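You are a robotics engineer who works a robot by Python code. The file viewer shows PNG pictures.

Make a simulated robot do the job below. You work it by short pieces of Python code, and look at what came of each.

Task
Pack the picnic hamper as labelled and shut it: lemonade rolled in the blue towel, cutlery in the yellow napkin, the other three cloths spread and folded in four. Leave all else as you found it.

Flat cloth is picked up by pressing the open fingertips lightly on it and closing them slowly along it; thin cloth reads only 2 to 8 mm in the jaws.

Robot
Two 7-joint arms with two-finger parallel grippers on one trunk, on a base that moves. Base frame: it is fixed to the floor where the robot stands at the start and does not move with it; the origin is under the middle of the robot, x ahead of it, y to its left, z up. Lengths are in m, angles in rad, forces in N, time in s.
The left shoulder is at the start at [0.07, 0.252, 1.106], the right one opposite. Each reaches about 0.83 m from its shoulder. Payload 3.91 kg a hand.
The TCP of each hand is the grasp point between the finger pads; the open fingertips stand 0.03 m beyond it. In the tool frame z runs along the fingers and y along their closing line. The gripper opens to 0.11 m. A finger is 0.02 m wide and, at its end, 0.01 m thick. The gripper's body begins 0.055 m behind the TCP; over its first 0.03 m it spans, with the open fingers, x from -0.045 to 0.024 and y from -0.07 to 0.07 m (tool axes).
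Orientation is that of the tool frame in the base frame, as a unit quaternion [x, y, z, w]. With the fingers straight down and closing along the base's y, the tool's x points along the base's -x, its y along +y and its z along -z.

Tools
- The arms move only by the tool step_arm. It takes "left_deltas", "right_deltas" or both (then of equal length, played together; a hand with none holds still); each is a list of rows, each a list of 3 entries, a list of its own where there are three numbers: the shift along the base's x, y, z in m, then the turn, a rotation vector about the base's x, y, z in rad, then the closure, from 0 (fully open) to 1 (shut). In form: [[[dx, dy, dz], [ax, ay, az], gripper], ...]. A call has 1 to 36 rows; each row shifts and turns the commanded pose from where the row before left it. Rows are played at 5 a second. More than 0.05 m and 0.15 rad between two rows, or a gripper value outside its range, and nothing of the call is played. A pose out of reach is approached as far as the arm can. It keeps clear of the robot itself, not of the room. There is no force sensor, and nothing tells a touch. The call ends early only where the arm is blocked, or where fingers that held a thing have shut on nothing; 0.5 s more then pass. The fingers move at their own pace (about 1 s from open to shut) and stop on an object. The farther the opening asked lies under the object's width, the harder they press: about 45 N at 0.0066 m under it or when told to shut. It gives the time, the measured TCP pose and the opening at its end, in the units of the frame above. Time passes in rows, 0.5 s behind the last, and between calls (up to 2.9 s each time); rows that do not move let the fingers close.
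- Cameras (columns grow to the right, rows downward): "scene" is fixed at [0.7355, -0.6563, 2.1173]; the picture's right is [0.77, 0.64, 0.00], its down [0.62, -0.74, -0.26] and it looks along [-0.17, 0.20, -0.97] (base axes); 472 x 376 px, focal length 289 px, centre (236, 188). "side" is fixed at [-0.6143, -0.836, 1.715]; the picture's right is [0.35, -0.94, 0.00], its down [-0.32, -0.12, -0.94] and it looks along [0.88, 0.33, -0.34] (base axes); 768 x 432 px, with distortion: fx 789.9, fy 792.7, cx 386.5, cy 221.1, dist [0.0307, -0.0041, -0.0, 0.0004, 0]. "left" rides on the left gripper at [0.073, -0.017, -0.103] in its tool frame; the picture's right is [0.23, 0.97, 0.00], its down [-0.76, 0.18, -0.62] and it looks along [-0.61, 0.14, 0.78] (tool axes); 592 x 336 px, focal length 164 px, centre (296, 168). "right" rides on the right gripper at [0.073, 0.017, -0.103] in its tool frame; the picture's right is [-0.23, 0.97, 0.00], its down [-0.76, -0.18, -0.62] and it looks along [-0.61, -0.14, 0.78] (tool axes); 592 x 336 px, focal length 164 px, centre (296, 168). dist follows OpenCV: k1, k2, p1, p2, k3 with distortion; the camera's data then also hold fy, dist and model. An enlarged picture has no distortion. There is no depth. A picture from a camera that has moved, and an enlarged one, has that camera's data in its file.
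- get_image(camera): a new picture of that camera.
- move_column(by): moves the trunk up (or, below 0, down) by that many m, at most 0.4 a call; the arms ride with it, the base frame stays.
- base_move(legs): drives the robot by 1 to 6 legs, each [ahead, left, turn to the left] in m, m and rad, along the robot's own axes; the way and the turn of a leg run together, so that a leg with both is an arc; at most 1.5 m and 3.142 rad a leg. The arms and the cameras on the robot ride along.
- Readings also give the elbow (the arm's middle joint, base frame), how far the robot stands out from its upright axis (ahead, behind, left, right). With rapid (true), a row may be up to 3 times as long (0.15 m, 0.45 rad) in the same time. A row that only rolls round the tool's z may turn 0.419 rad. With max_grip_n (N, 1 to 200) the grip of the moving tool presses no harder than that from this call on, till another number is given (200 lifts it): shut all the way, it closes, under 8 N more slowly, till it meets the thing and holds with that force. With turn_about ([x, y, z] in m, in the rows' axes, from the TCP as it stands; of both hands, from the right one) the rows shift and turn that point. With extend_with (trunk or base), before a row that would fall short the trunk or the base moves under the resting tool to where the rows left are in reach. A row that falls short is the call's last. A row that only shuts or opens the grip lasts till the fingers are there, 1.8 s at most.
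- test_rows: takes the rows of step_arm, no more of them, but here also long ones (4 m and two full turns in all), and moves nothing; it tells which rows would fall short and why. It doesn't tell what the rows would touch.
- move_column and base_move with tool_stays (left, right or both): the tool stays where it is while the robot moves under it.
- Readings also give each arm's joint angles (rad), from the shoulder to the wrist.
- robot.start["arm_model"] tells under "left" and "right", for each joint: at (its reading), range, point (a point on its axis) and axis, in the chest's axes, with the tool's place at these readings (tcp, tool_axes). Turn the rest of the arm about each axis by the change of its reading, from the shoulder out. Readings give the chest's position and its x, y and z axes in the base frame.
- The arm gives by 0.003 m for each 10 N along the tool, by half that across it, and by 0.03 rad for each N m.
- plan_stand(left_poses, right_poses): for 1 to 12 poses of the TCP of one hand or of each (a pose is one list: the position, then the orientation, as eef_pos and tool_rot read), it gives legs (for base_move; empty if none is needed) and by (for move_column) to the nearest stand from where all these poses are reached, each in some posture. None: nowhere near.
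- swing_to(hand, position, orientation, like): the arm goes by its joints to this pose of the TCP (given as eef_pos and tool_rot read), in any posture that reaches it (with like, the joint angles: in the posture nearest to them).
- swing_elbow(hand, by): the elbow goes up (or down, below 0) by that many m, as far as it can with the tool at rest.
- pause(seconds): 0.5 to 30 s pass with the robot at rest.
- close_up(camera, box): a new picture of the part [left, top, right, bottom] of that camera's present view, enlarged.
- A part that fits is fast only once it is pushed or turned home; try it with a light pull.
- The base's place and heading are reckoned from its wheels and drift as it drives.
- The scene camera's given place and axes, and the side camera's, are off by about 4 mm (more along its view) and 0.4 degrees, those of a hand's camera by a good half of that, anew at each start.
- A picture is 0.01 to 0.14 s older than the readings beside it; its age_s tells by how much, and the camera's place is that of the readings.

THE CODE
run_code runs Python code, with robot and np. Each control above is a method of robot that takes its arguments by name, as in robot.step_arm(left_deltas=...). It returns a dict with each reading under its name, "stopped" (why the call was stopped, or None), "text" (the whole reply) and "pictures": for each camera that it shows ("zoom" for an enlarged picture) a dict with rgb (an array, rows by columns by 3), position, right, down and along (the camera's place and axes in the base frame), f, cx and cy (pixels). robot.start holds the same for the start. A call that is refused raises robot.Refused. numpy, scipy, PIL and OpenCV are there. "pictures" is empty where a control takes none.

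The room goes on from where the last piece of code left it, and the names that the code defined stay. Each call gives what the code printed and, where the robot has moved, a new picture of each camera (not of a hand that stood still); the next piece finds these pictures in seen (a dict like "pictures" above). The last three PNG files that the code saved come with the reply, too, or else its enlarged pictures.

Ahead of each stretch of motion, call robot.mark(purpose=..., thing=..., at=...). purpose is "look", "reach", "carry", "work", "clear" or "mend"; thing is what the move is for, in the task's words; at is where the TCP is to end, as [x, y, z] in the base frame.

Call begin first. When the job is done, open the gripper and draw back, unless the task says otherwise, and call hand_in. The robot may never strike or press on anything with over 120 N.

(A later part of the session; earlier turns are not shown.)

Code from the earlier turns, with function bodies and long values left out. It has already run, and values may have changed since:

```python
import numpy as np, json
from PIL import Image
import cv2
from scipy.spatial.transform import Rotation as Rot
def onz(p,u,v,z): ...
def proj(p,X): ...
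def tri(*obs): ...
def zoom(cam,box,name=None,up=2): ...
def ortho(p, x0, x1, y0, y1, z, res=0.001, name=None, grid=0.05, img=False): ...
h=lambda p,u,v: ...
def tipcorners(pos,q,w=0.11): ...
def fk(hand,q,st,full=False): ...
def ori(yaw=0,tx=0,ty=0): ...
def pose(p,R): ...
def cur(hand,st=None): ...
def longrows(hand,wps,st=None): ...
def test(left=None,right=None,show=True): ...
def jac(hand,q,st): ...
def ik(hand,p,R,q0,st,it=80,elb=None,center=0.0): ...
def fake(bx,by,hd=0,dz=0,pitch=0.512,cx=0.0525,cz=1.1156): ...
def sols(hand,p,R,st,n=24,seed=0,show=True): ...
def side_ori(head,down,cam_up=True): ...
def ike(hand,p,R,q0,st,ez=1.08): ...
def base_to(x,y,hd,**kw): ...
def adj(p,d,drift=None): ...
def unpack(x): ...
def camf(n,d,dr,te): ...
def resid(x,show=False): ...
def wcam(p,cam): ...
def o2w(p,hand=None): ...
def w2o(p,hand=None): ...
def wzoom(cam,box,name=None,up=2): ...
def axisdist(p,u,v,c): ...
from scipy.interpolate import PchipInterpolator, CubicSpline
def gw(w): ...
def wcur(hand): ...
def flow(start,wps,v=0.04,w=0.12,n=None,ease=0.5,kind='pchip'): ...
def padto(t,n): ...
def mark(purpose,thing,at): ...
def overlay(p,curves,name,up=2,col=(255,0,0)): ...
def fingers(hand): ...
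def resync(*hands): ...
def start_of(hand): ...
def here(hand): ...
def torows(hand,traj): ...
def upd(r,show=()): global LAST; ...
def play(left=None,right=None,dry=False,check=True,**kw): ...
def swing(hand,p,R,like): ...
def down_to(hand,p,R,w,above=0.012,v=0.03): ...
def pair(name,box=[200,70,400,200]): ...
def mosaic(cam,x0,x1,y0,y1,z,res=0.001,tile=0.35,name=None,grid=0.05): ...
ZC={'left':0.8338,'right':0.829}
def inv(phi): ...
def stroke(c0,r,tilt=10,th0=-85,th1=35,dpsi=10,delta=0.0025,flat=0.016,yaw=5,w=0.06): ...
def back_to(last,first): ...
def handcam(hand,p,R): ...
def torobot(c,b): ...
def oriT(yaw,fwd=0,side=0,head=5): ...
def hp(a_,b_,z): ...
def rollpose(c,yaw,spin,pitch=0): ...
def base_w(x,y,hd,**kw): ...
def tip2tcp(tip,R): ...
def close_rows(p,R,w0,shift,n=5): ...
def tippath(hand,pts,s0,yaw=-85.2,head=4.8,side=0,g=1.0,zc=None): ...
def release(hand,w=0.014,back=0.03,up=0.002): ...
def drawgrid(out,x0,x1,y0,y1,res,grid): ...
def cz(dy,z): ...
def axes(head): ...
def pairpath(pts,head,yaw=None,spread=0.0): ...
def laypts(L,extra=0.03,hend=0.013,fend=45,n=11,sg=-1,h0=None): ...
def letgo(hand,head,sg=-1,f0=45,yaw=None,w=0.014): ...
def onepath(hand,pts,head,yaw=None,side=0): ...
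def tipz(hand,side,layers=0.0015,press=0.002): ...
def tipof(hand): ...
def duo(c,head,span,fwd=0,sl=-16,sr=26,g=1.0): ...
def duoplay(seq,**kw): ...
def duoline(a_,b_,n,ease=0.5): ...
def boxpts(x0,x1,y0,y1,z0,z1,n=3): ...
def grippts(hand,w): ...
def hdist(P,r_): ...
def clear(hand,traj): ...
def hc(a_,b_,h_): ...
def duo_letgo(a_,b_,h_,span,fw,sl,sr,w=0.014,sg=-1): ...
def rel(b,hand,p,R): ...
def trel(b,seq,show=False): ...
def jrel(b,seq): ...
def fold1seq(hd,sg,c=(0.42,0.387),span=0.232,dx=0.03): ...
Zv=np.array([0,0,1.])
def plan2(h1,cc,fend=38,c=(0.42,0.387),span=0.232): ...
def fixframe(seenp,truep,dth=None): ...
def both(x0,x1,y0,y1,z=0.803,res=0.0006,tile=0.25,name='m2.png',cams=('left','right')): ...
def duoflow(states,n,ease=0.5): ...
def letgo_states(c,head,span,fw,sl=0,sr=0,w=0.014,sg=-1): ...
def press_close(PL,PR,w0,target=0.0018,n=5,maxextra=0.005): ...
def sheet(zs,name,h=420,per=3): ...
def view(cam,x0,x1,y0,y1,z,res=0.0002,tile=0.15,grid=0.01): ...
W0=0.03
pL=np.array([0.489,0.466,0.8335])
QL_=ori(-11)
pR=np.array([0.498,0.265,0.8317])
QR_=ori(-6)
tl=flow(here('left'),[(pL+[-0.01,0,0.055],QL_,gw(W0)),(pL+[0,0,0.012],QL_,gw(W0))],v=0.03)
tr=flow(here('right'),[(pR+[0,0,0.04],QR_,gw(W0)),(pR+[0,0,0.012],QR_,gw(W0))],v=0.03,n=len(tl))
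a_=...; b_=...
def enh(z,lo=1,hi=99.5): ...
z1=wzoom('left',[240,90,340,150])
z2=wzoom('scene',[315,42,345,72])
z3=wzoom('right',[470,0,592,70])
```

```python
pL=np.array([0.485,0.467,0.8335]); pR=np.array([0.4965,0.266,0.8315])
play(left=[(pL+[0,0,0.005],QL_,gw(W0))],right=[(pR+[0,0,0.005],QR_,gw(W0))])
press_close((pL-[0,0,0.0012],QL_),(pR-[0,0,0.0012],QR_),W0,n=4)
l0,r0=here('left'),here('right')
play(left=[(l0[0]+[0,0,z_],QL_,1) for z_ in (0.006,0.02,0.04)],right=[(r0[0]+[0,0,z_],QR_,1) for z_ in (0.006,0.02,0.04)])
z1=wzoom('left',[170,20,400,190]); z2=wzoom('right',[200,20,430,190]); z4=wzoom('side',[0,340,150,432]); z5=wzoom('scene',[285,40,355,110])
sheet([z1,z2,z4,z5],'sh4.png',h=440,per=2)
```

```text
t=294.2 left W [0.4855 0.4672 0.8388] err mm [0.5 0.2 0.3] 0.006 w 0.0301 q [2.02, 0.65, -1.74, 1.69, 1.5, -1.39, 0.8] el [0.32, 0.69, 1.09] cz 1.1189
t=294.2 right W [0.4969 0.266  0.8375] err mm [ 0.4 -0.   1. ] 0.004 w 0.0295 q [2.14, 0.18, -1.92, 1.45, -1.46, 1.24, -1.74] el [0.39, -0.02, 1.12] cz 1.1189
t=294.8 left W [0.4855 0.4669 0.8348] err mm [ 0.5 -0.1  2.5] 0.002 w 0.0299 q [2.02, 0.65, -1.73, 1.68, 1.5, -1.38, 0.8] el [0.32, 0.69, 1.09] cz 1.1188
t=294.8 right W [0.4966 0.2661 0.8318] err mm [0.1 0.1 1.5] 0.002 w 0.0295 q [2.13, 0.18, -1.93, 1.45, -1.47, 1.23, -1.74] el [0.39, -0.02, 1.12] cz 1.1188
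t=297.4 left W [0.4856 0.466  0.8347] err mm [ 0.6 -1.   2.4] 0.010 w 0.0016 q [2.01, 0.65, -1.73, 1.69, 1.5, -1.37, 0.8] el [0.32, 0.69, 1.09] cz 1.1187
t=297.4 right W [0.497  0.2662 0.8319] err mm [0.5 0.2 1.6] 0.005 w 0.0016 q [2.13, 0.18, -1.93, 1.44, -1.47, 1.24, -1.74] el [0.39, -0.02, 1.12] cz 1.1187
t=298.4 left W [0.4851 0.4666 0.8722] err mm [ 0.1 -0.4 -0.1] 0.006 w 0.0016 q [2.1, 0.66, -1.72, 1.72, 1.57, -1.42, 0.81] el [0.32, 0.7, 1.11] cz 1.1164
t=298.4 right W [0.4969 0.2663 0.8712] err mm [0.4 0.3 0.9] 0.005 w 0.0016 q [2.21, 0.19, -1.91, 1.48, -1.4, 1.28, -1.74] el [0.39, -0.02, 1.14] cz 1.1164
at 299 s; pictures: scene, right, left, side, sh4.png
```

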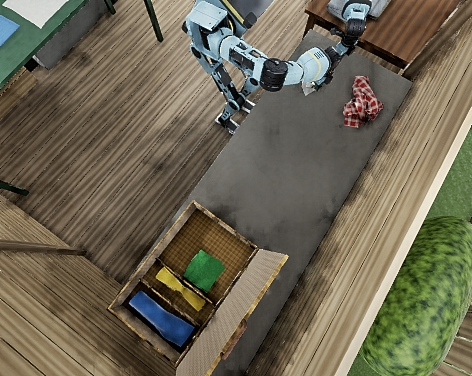

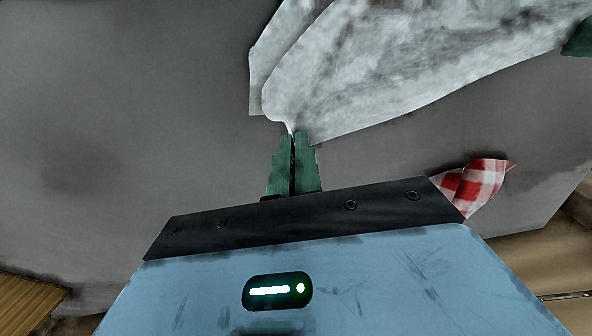

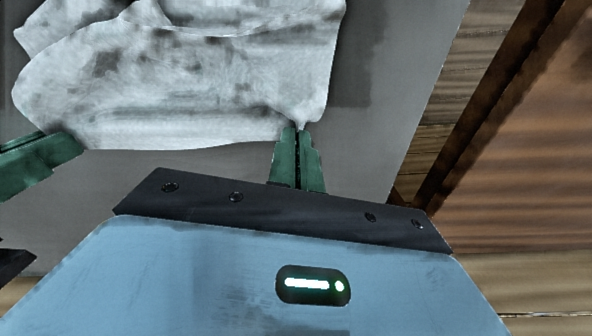

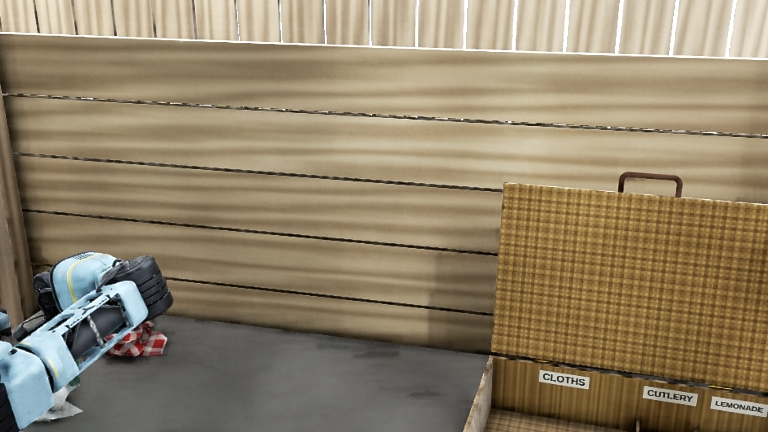

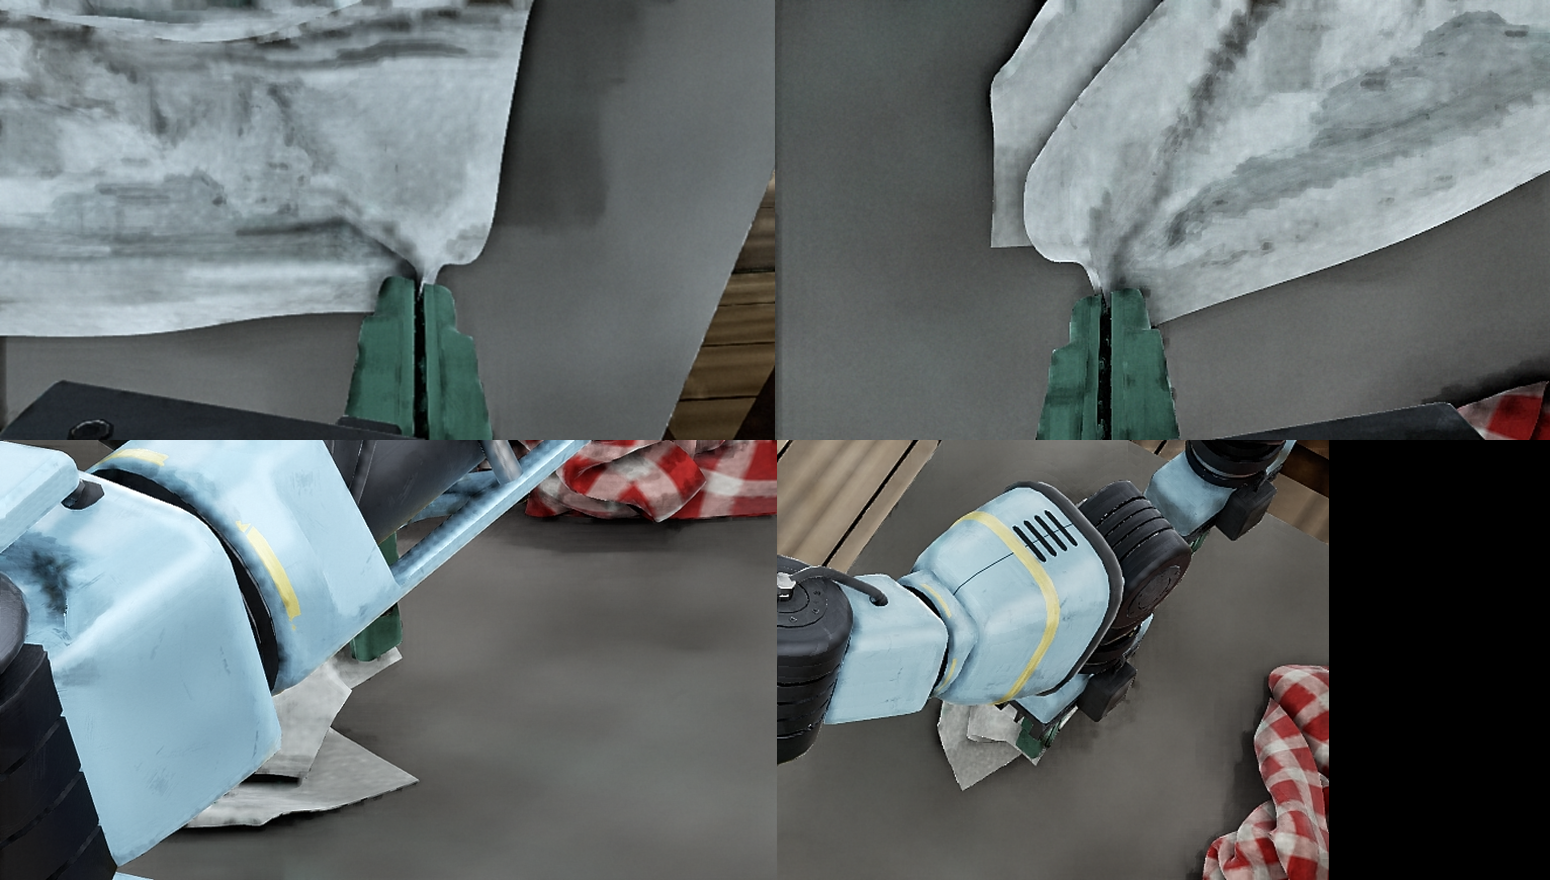

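```python
def rigid2(wps,n,ease=0.5,base=None):
    "both hands together; wps: list of (shift of the centre xy, tip height, turn deg, extra span, lean fwd deg); from base poses"
    base=base or (here('left'),here('right')); tips=[b[0]+b[1].apply([0,0,0.03]) for b in base]; c=(tips[0]+tips[1])/2; d=tips[0]-tips[1]; d[2]=0; u=d/np.linalg.norm(d)
    z0=np.mean([tips[0][2]-(ZC['left']-0.03),tips[1][2]-(ZC['right']-0.03)])
    X=np.array([[c[0],c[1],z0,0,0,0]]+[list(w) for w in wps],float)
    dd=np.maximum(np.linalg.norm(np.diff(X[:,:3],axis=0),axis=1)+np.abs(np.radians(np.diff(X[:,3])))*np.linalg.norm(d)/2+np.abs(np.diff(X[:,4]))/2,np.radians(np.abs(np.diff(X[:,[3,5]],axis=0))).max(1)*0.3)
    T=np.r_[0,np.cumsum(dd+1e-6)]; f=PchipInterpolator(T,X) if len(X)>2 else (lambda t:X[0]+(X[1]-X[0])*t/T[1])
    uu=np.arange(1,n+1)/n; uu=(1-ease*0.6)*uu+ease*0.6*(uu*uu*(3-2*uu)); out=[]
    for t in uu:
        x=f(t*T[-1]); Z=Rot.from_euler('z',x[3],degrees=True); uz=Z.apply(u); Ln=Rot.from_rotvec(-uz*np.radians(x[5])); row=[]
        for k,(h_,sg) in enumerate((('left',1),('right',-1))):
            Q=Ln*Z*base[k][1]; Tt=np.array([x[0],x[1],0])+uz*sg*(np.linalg.norm(d)+x[4])/2; Tt[2]=ZC[h_]-0.03+x[2]
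            row.append((tip2tcp(Tt,Q),Q,base[k][2]))
        out.append(row)
    return out
seq=rigid2([(0.45,0.36,0.17,0,0,0),(0.38,0.33,0.285,-1,0,0),(0.325,0.305,0.285,-1,0,0)],13)
seq2=rigid2([(0.325,0.305,0.262,0,0,0),(0.58,0.305,0.022,0,0,0),(0.595,0.305,0.006,0,0,0)],18,0.2,base=seq[-1])
if duoplay(seq+seq2,dry=True):
    mark('mend','white cloth',seq2[-1][0][0]); duoplay(seq)
    z1=wzoom('left',[100,0,400,190]); z2=wzoom('right',[200,0,500,190]); z4=wzoom('side',[0,280,200,432]); z5=wzoom('scene',[250,20,340,120])
    sheet([z1,z2,z4,z5],'sh4.png',h=440,per=2)
```

```text
31 rows: every row is in reach
t=301.6 left W [0.3211 0.4056 1.1184] err mm [ 0.1  0.  -0.4] 0.003 w 0.0016 q [2.56, 0.65, -1.42, 2.09, 2.12, -1.74, 1.26] el [0.28, 0.69, 1.24] cz 1.1168
t=301.6 right W [0.3295 0.2042 1.1177] err mm [ 0.5 -0.2  0.7] 0.004 w 0.0016 q [2.68, 0.47, -1.56, 2.03, -0.97, 1.59, -1.4] el [0.32, -0.11, 1.28] cz 1.1168
at 304 s; pictures: scene, right, left, side, sh4.png
```

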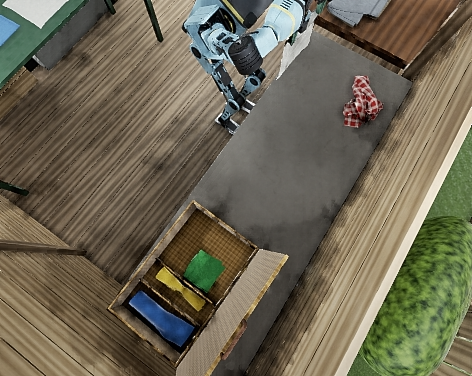

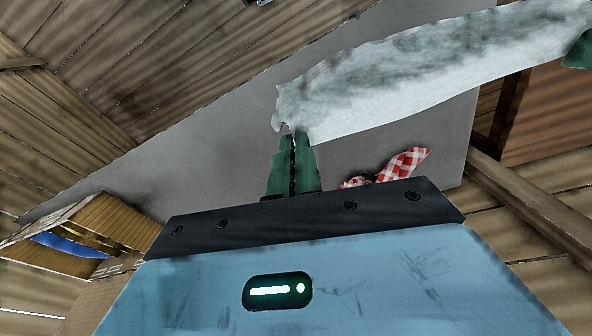

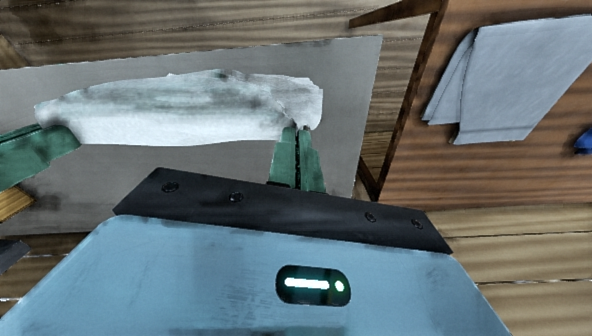

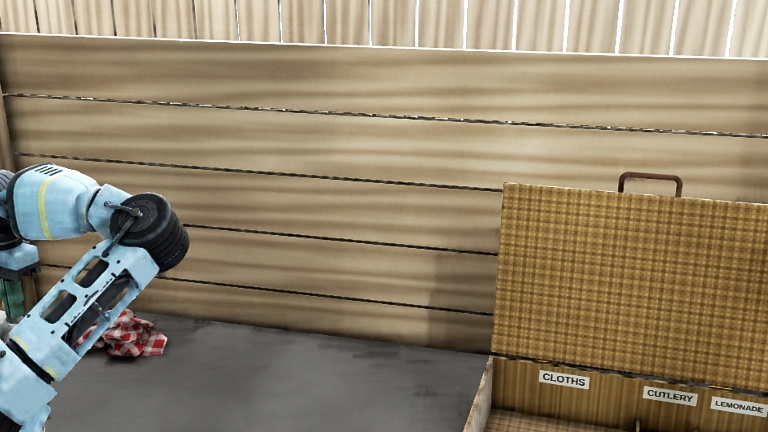

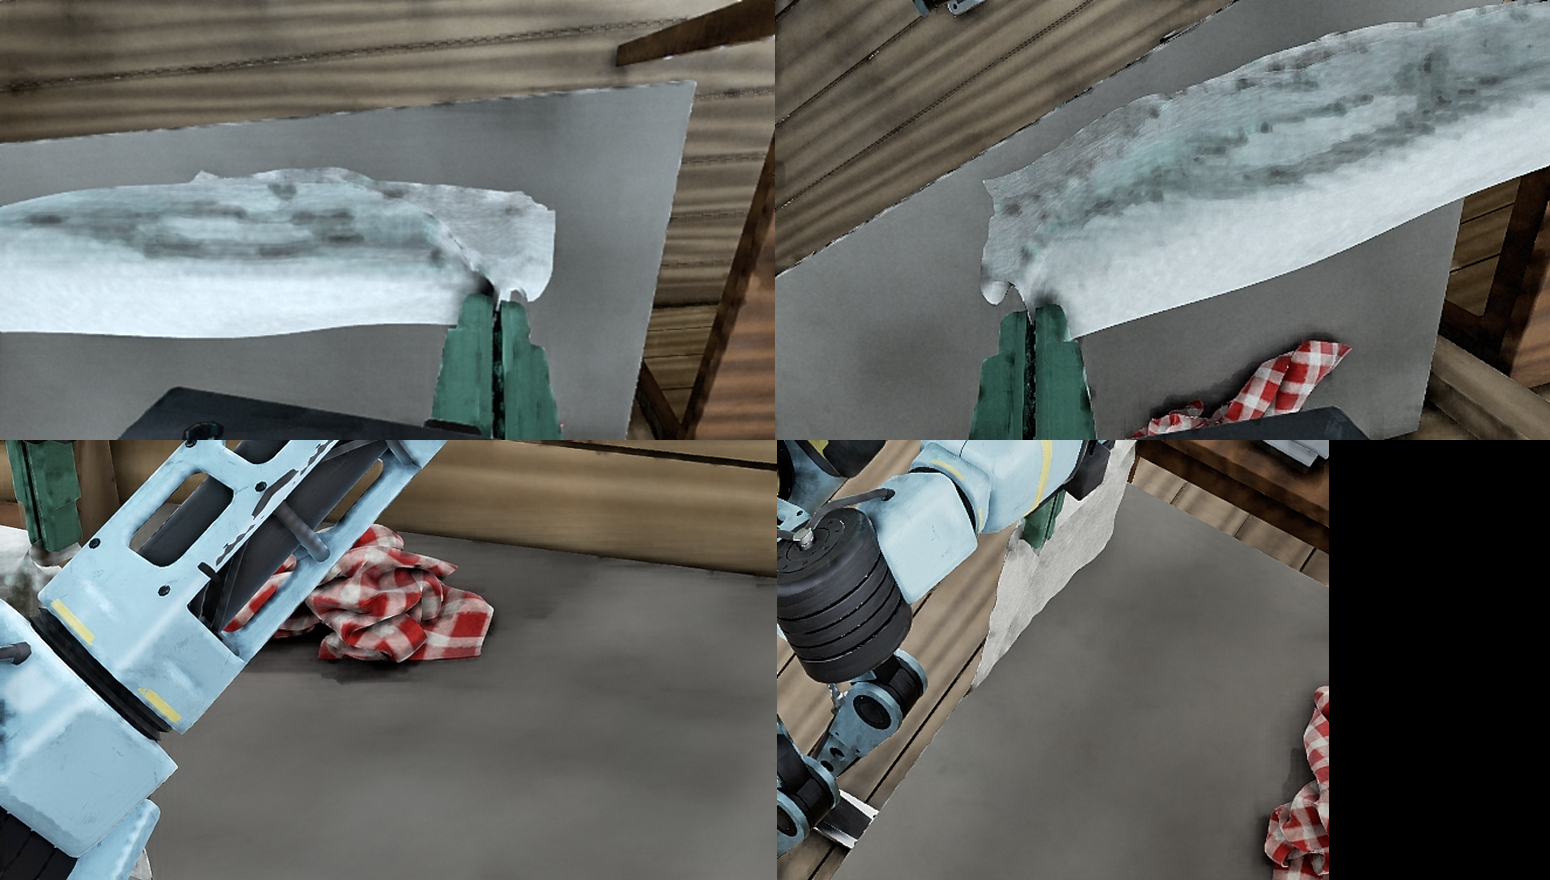

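```python
seq2=rigid2([(0.325,0.28,0.262,0,0,0),(0.345,0.275,0.243,0,0,0),(0.575,0.275,0.022,0,0,0),(0.588,0.275,0.005,0,0,0)],19,0.2)
e=seq2[-1]
rel_=[[(e[k][0]+[0,0,dz],e[k][1],gw(w_)) for k in (0,1)] for dz,w_ in ((0,0.014),(0.001,0.024),(0.004,0.026),(0.02,0.026))]
if duoplay(seq2+rel_,dry=True):
    duoplay(seq2)
    z1=wzoom('left',[100,0,400,190]); z2=wzoom('right',[200,0,500,190]); z4=wzoom('side',[0,330,200,432]); z5=wzoom('scene',[260,40,360,130])
    sheet([z1,z2,z4,z5],'sh4.png',h=440,per=2)
```

```text
23 rows: every row is in reach
t=309.0 left W [0.5846 0.3756 0.8379] err mm [ 0.6 -0.  -0.9] 0.008 w 0.0016 q [2.03, 0.22, -1.74, 1.08, 1.61, -1.38, 0.59] el [0.37, 0.56, 1.08] cz 1.116
t=309.0 right W [0.5933 0.1752 0.8372] err mm [1.3 0.8 0.2] 0.005 w 0.0016 q [2.08, 0.29, -1.86, 1.17, -1.46, 1.31, -2.1] el [0.39, -0.05, 1.1] cz 1.116
at 309 s; pictures: scene, right, left, side, sh4.png
```

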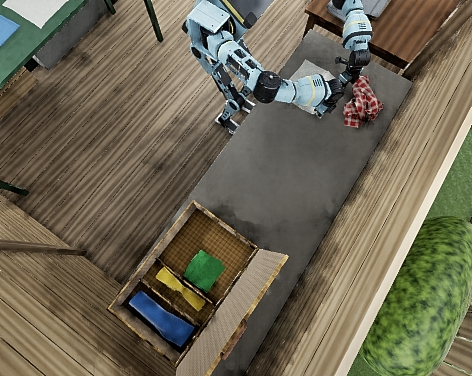

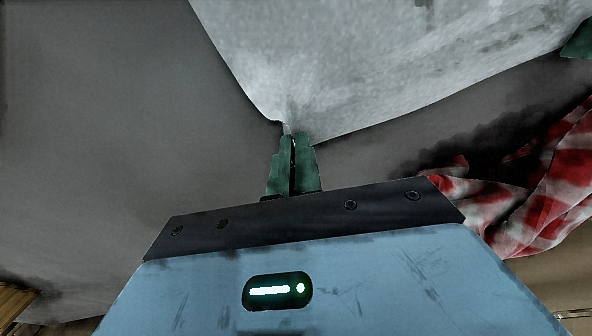

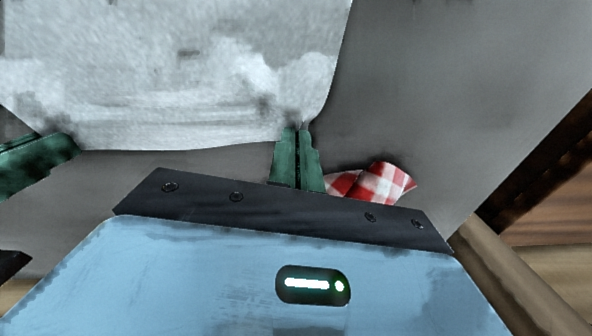

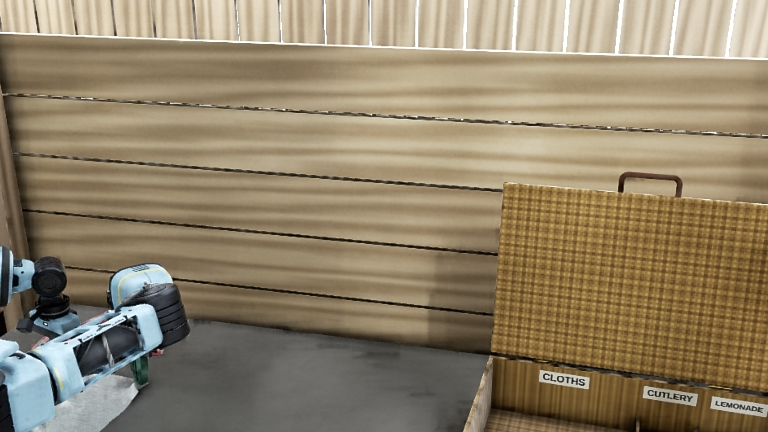

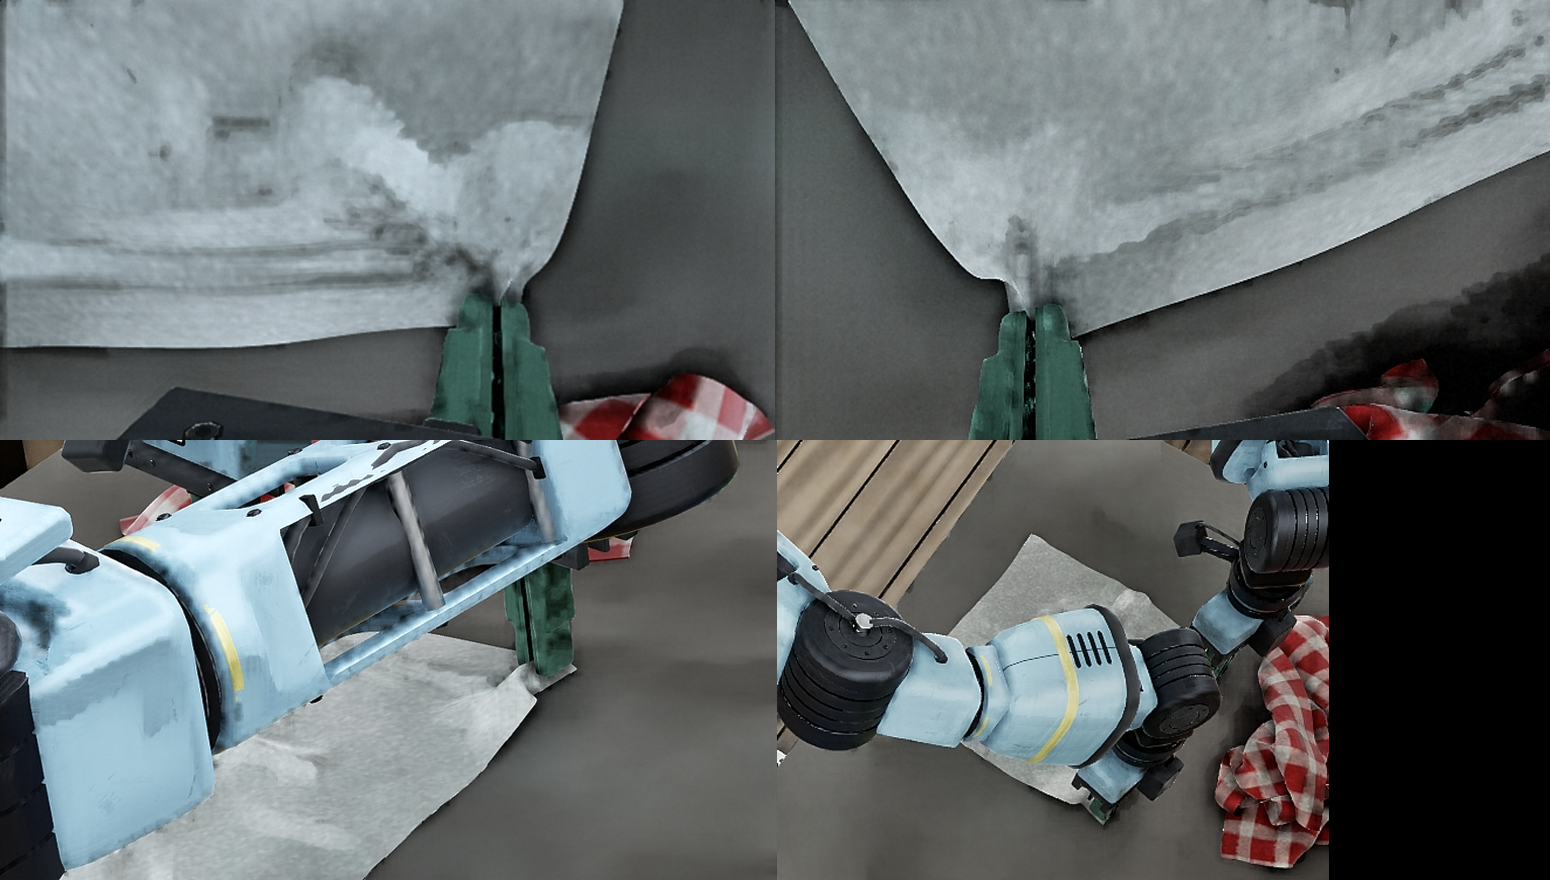

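```python
W0=0.04; Q=oriT(-90,0,0,0)
hL=np.array([0.46,0.39,0.834+0.085]); hR=np.array([0.465,0.16,0.832+0.085])
tl=flow(rel_[-1][0],[(rel_[-1][0][0]+[-0.02,0.003,0.04],ori(-25),gw(0.03)),(hL,Q,gw(W0))],v=0.04,w=0.135)
tr=flow(rel_[-1][1],[(rel_[-1][1][0]+[-0.02,-0.003,0.04],ori(-21),gw(0.03)),(hR,Q,gw(W0))],v=0.04,w=0.135,n=len(tl))
n_=max(len(tl),len(tr))
L_=[a[0] for a in rel_]+tl; R_=[a[1] for a in rel_]+tr
if play(left=L_,right=R_,dry=True):
    mark('reach','white cloth',hL-[0,0,0.085]); play(left=L_,right=R_)
    _=both(0.28,0.64,0.09,0.45,z=0.803,cams=('left','right','scene'),res=0.0007)
```

```text
16 rows: every row is in reach
t=313.0 left W [0.4606 0.3901 0.9184] err mm [ 0.6  0.1 -0.6] 0.004 w 0.0398 q [2.18, 0.51, -1.69, 1.77, 1.64, -1.48, -0.37] el [0.34, 0.65, 1.13] cz 1.1163
t=313.0 right W [0.466  0.1596 0.9174] err mm [ 1.  -0.4  0.4] 0.006 w 0.0407 q [2.35, 0.53, -1.92, 1.84, -1.4, 1.31, -0.26] el [0.36, -0.13, 1.18] cz 1.1163
at 313 s; pictures: scene, right, left, side, m2.png
```

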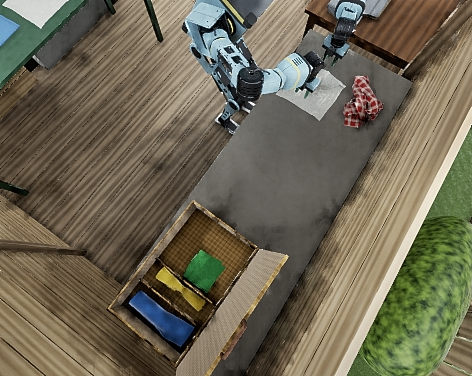

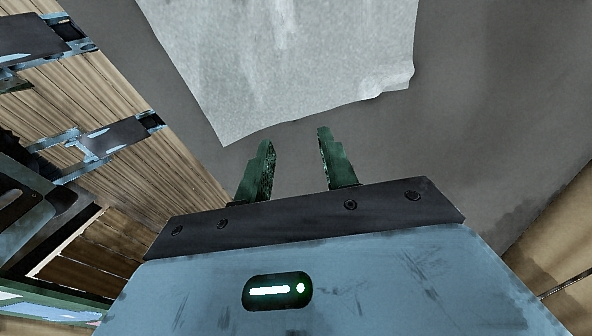

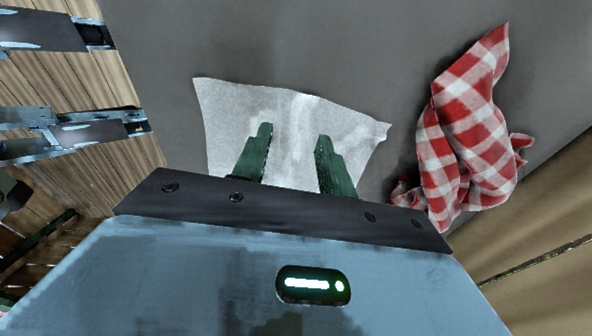

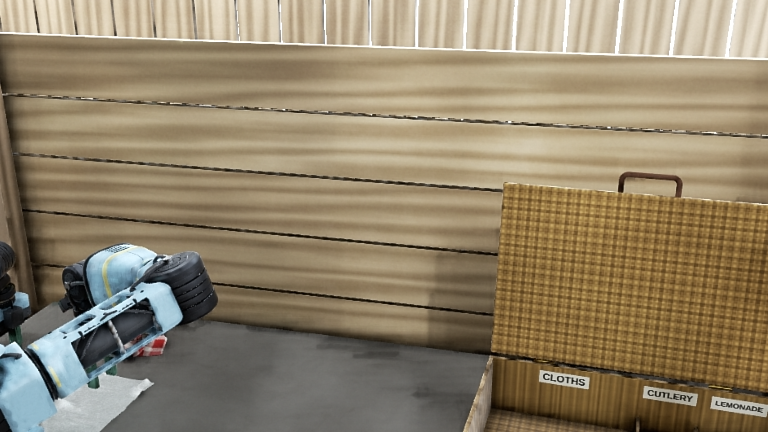

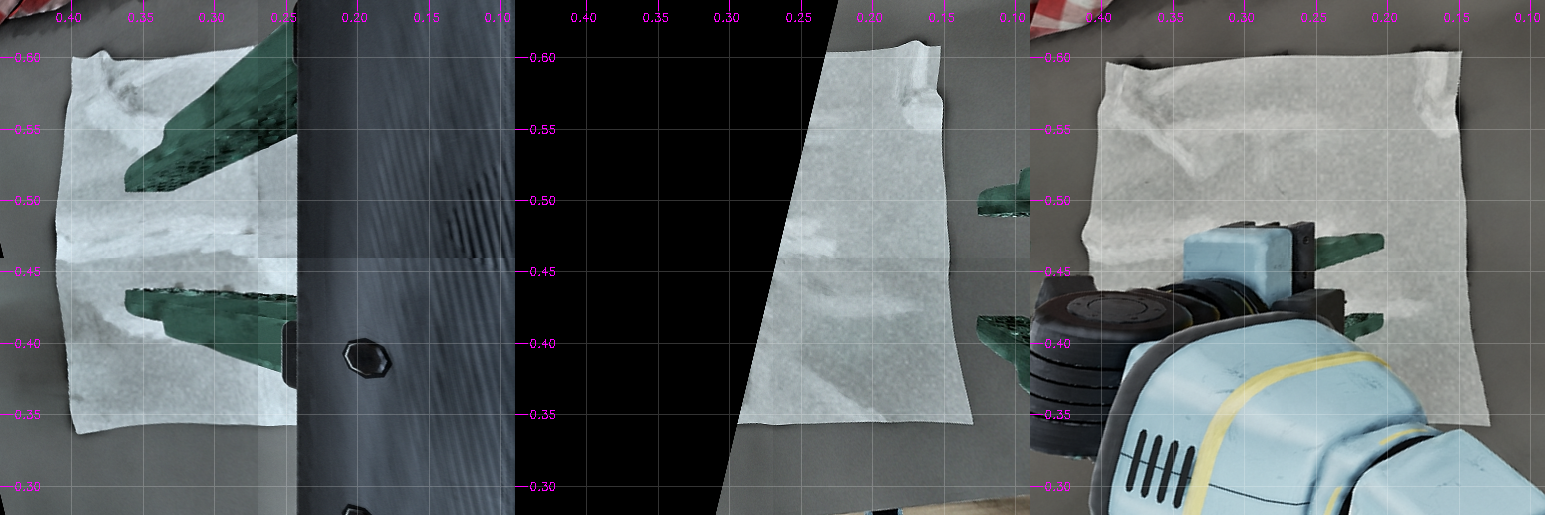

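```python
hW=2.0; Q=oriT(hW-90,0,0,hW)
pL=np.array([0.4755,0.389,0.8333]); pR=np.array([0.4835,0.168,0.8315])
tl=flow(here('left'),[(pL+[0,0,0.012],Q,gw(W0))],v=0.03)+[(pL+[0,0,0.005],Q,gw(W0))]
tr=flow(here('right'),[(pR+[0,0,0.012],Q,gw(W0))],n=len(tl)-1)+[(pR+[0,0,0.005],Q,gw(W0))]
play(left=tl,right=tr)
press_close((pL-[0,0,0.0013],Q),(pR-[0,0,0.0013],Q),W0)
_=both(0.28,0.64,0.09,0.45,z=0.803,cams=('left','right','scene'),res=0.0007)
```

```text
t=314.3 left W [0.4761 0.3893 0.8377] err mm [ 0.6  0.3 -0.6] 0.007 w 0.0398 q [2.05, 0.47, -1.76, 1.67, 1.52, -1.37, -0.39] el [0.35, 0.64, 1.09] cz 1.1175
t=314.3 right W [0.4841 0.1679 0.8365] err mm [ 0.6 -0.1  0. ] 0.006 w 0.0407 q [2.18, 0.46, -1.97, 1.71, -1.52, 1.21, -0.32] el [0.37, -0.11, 1.13] cz 1.1175
t=315.4 left W [0.4764 0.3892 0.834 ] err mm [0.9 0.2 2. ] 0.008 w 0.0396 q [2.04, 0.47, -1.77, 1.67, 1.51, -1.36, -0.39] el [0.35, 0.64, 1.09] cz 1.1175
t=315.4 right W [0.4842 0.1688 0.8316] err mm [0.7 0.8 1.4] 0.005 w 0.0398 q [2.17, 0.46, -1.97, 1.71, -1.53, 1.21, -0.32] el [0.38, -0.11, 1.12] cz 1.1175
t=318.3 left W [0.476  0.3883 0.8342] err mm [ 0.5 -0.7  2.2] 0.006 w 0.002 q [2.04, 0.47, -1.76, 1.67, 1.51, -1.36, -0.38] el [0.35, 0.64, 1.09] cz 1.1175
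t=318.3 right W [0.4846 0.1679 0.8314] err mm [ 1.1 -0.1  1.6] 0.005 w 0.0016 q [2.17, 0.46, -1.97, 1.71, -1.53, 1.21, -0.32] el [0.38, -0.11, 1.12] cz 1.1175
at 318 s; pictures: scene, right, left, side, m2.png
```

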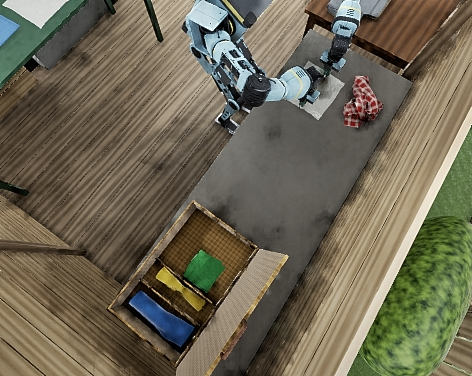

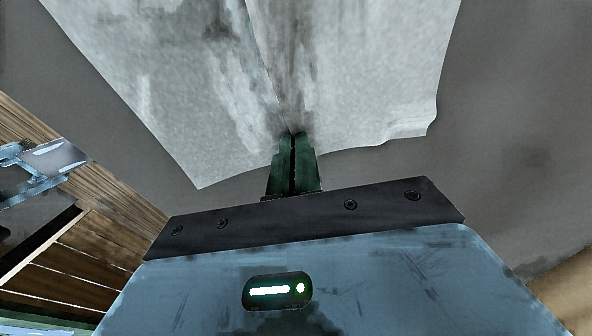

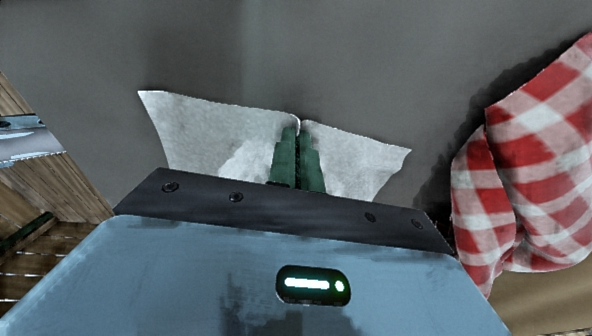

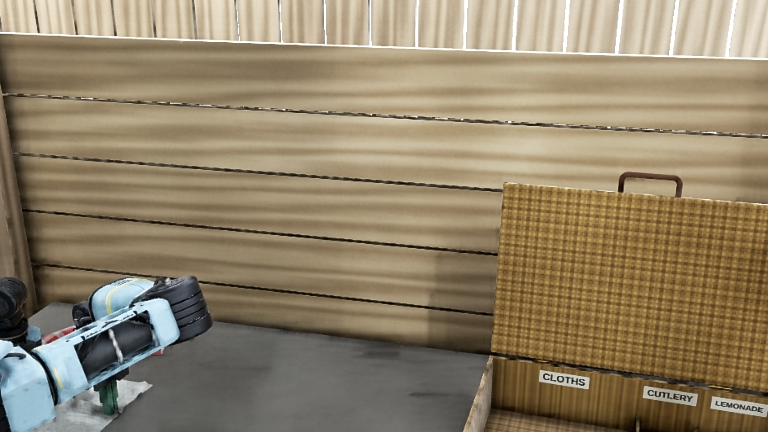

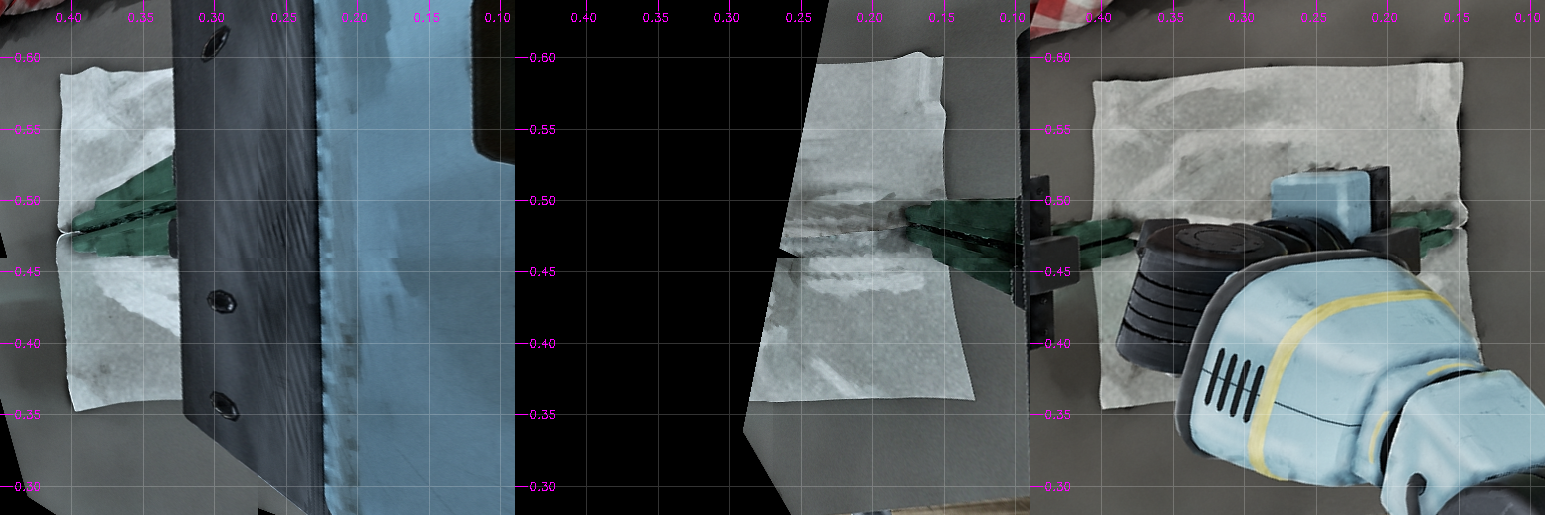

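```python
tl_,tr_=tipof('left'),tipof('right'); c=(tl_+tr_)/2; SP=float(np.linalg.norm((tl_-tr_)[:2])); print(c,SP)
h1=45; e1,e2=axes(h1); cc=np.array([0.47,0.235,0]); S_=SP+0.007
A0=([c[0],c[1],0],hW,SP,0,0,0); A1=([c[0],c[1],0.10],hW,SP+0.006,0,0,0); A2=([c[0]+0.006,c[1]+0.002,0.15],hW+5,S_,0,0,0)
A3=(cc+e1*0.09+Zv*0.142,h1,S_,0,0,0)
seq=duoflow([A0,A1,A2,A3],16,0.6)
A4=(cc-e1*0.055+Zv*0.016,h1,S_,38,0,0); A5=(cc-e1*0.067+Zv*0.013,h1,S_,40,0,0)
A3b=(cc+e1*0.087+Zv*0.130,h1,S_,2,0,0)
seq2=duoline(A3,A3b,1)+duoline(A3b,A4,10,0)+duoline(A4,A5,1)
if duoplay(seq+seq2,dry=True):
    mark('work','white cloth',seq2[-1][0][0]); duoplay(seq); duoplay(seq2)
    _=pair('p.png',[240,40,400,160])
```

```text
[0.4795     0.2785     0.80092191] 0.22114474897677322
28 rows: every row is in reach
t=322.0 left W [0.4538 0.3791 0.9753] err mm [ 0.8 -0.2 -0.5] 0.002 w 0.002 q [2.29, 0.49, -1.66, 1.77, 1.76, -1.54, 0.43] el [0.34, 0.65, 1.17] cz 1.118
t=322.0 right W [0.6153 0.2185 0.9744] err mm [1.  0.6 0.4] 0.006 w 0.0016 q [2.26, 0.13, -1.76, 0.93, -1.33, 1.54, -1.52] el [0.39, -0.0, 1.16] cz 1.118
t=325.5 left W [0.3288 0.2544 0.8388] err mm [ 0.5 -0.2 -0.9] 0.002 w 0.002 q [2.18, -0.24, -2.01, 1.89, 1.33, -1.77, 1.31] el [0.36, 0.41, 1.13] cz 1.1164
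t=325.5 right W [0.4904 0.0938 0.8387] err mm [0.7 0.5 0.8] 0.003 w 0.0018 q [1.98, 1.03, -1.87, 2.11, -2.24, 0.65, -0.92] el [0.26, -0.26, 1.08] cz 1.1164
at 326 s; pictures: scene, right, left, side, p.png
```

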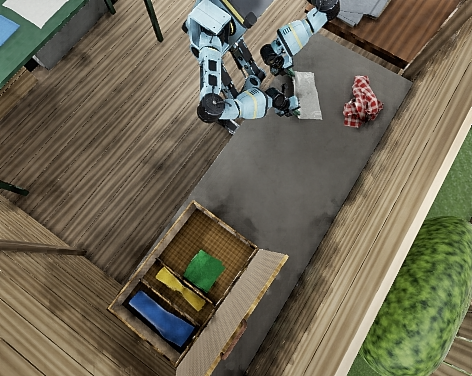

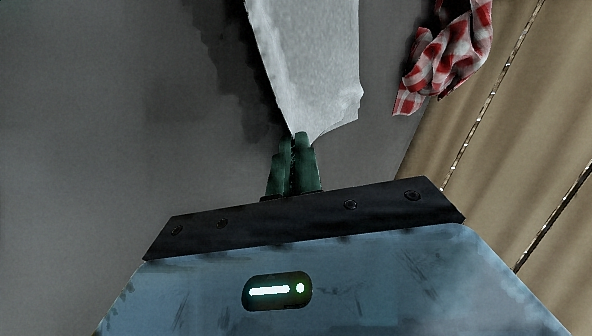

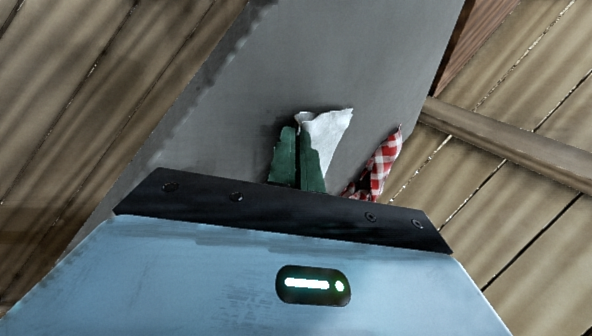

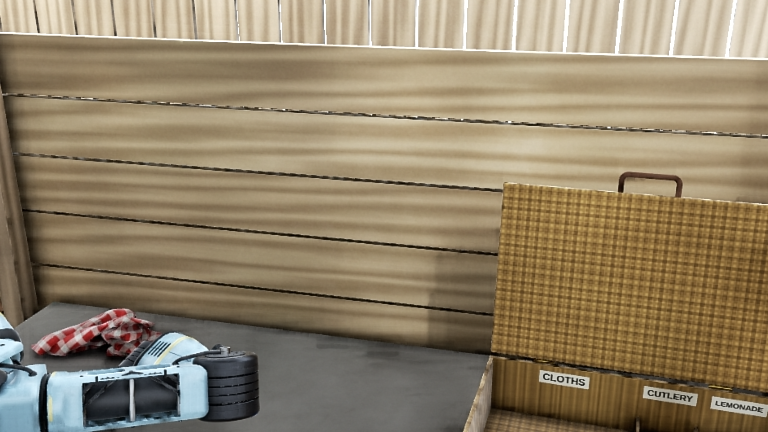

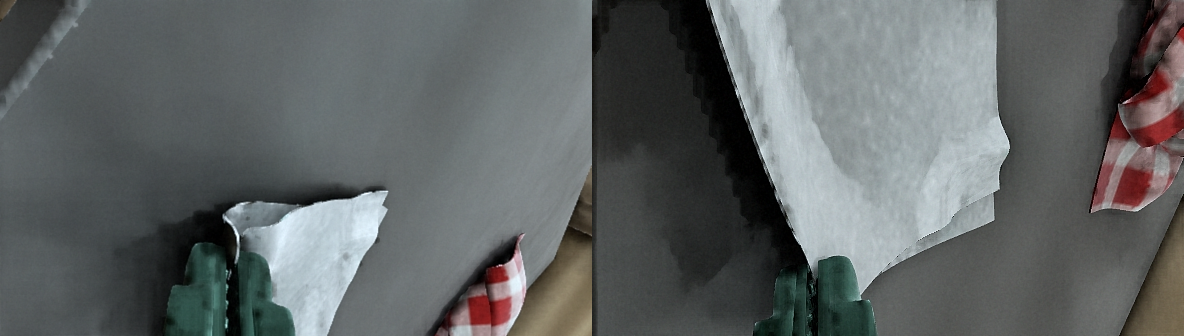

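```python
LS=letgo_states(A5[0],h1,S_,40)
seq=[duo(*s) for s in LS]
S1=(cc-e1*0.03+Zv*0.10,12,0.205,4,-4,6,gw(0.03)); S2=(cc-e1*0.005+Zv*0.07,-45,0.115,0,-12,24,gw(0.036))
seq+=duoflow([LS[-1],S1,S2],16,0.4)
if duoplay(seq,dry=True):
    mark('clear','white cloth',seq[5][0][0]); duoplay(seq[:6]); mark('reach','white cloth',seq[-1][0][0]); duoplay(seq[6:])
    _=both(0.28,0.66,0.05,0.43,z=0.805,cams=('left','right','scene'),res=0.0007)
    z1=wzoom('left',[160,30,420,180],'a1.png',up=2)
```

```text
22 rows: every row is in reach
t=327.8 left W [0.3216 0.2479 0.8887] err mm [ 0.7  0.6 -1.4] 0.005 w 0.0139 q [2.2, -0.02, -1.78, 1.99, 1.46, -1.63, 1.16] el [0.37, 0.48, 1.14] cz 1.1181
t=327.8 right W [0.4833 0.0861 0.8891] err mm [1.1 0.2 0.8] 0.007 w 0.0139 q [2.23, 0.9, -1.9, 2.04, -1.74, 1.04, -1.11] el [0.3, -0.23, 1.13] cz 1.1181
t=332.0 left W [0.512  0.2766 0.9043] err mm [ 0.5  0.1 -0.5] 0.003 w 0.034 q [2.04, 0.16, -1.56, 1.24, 1.74, -1.51, -1.33] el [0.37, 0.54, 1.1] cz 1.1171
t=332.0 right W [0.4184 0.1821 0.903 ] err mm [ 1.2 -0.1  0.4] 0.004 w 0.0358 q [2.24, 0.71, -1.88, 2.25, -1.94, 1.06, 0.92] el [0.34, -0.18, 1.14] cz 1.1171
at 332 s; pictures: scene, right, left, side, m2.png, a1.png
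```

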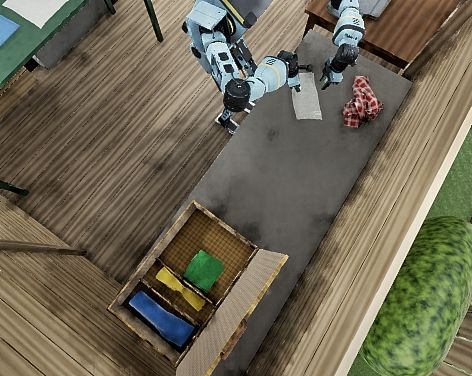

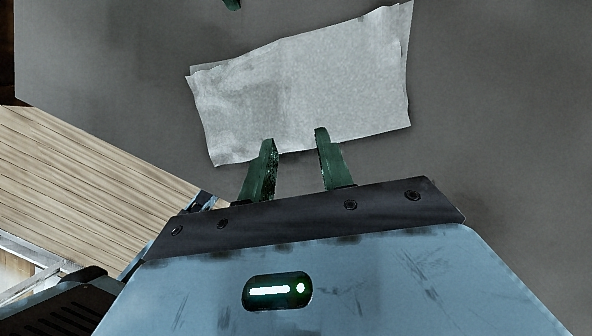

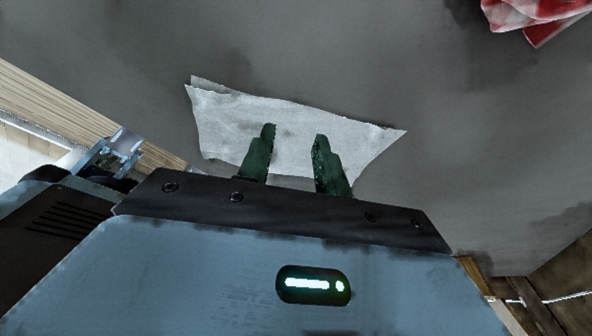

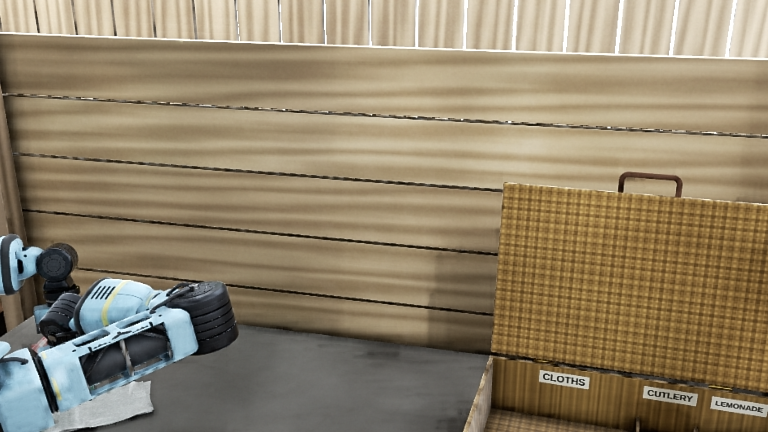

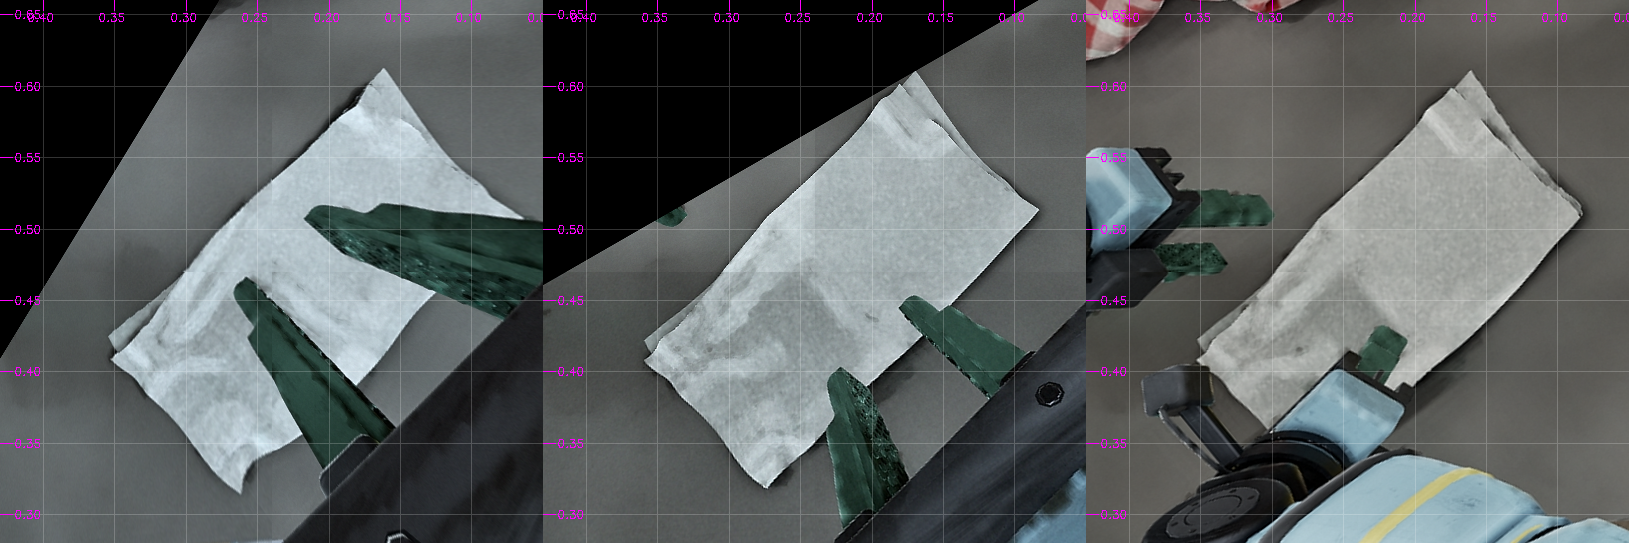

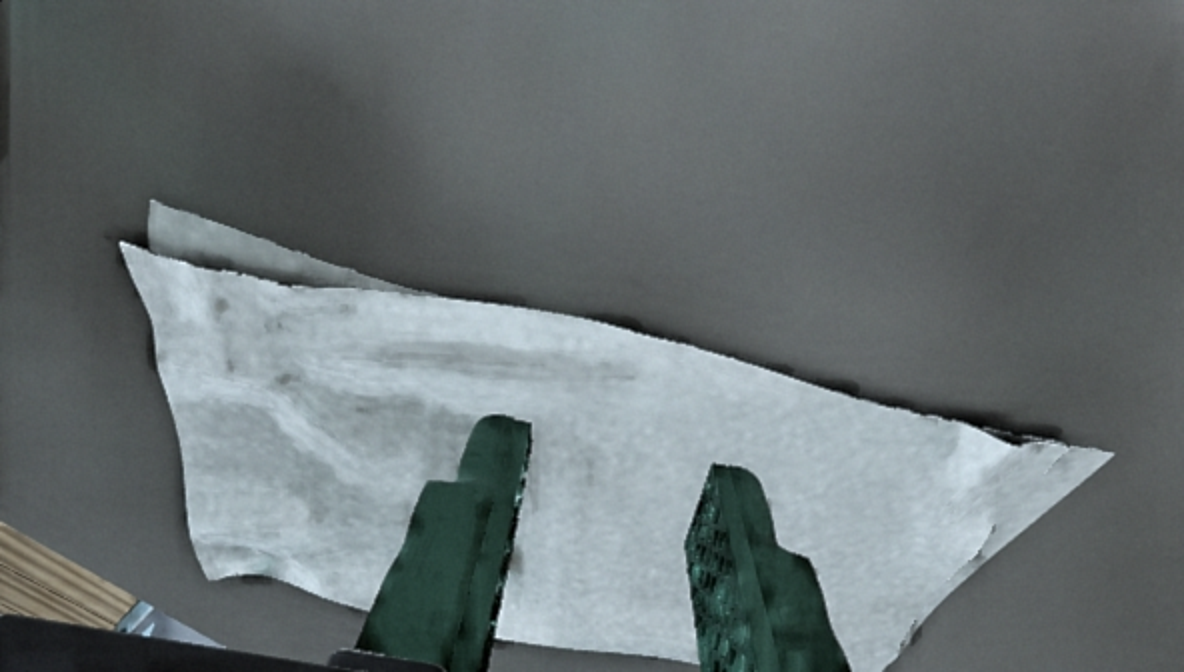

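```python
def uv(u,v): return np.array([(u+v)/np.sqrt(2),(v-u)/np.sqrt(2),0])
def onehand(h_,xy,hgt,head,side,fwd=0,g=1.0):
    Q=oriT(head-90,fwd,side,head); T=np.array([xy[0],xy[1],tipz(h_,side,0,0)+hgt]); return (tip2tcp(T,Q),Q,g)
W0=0.036; G=gw(W0); h2=-48
tr=flow(here('right'),[onehand('right',uv(0.168,0.441),0.02,h2,26,0,G)],v=0.025)+[onehand('right',uv(0.168,0.441),z_,h2,26,0,G) for z_ in (0.008,0.002,-0.0002,-0.0002)]
tr+=[onehand('right',uv(0.168,v_),-0.0002,h2,26,0,G) for v_ in (0.438,0.4335,0.429)]
tl=flow(here('left'),[onehand('left',uv(0.176,0.548),0.03,h2,-12,0,G)],n=5)
if play(left=tl,right=tr,dry=True):
    mark('work','white cloth',tr[-1][0]); play(left=tl,right=tr)
    _=both(0.28,0.66,0.05,0.43,z=0.804,cams=('left','right','scene'),res=0.0007)
    z1=wzoom('left',[200,50,400,165],'a1.png',up=2)
```

```text
10 rows: every row is in reach
t=334.3 left W [0.5169 0.267  0.864 ] err mm [ 0.4 -0.2 -0.8] 0.004 w 0.034 q [1.99, 0.11, -1.6, 1.16, 1.71, -1.47, -1.42] el [0.37, 0.52, 1.07] cz 1.1175
t=334.3 right W [0.4139 0.1763 0.8338] err mm [1.5 0.6 1.6] 0.001 w 0.0358 q [2.08, 0.7, -1.95, 2.24, -2.23, 1.02, 1.07] el [0.34, -0.18, 1.1] cz 1.1175
at 334 s; pictures: scene, right, left, side, m2.png, a1.png
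```

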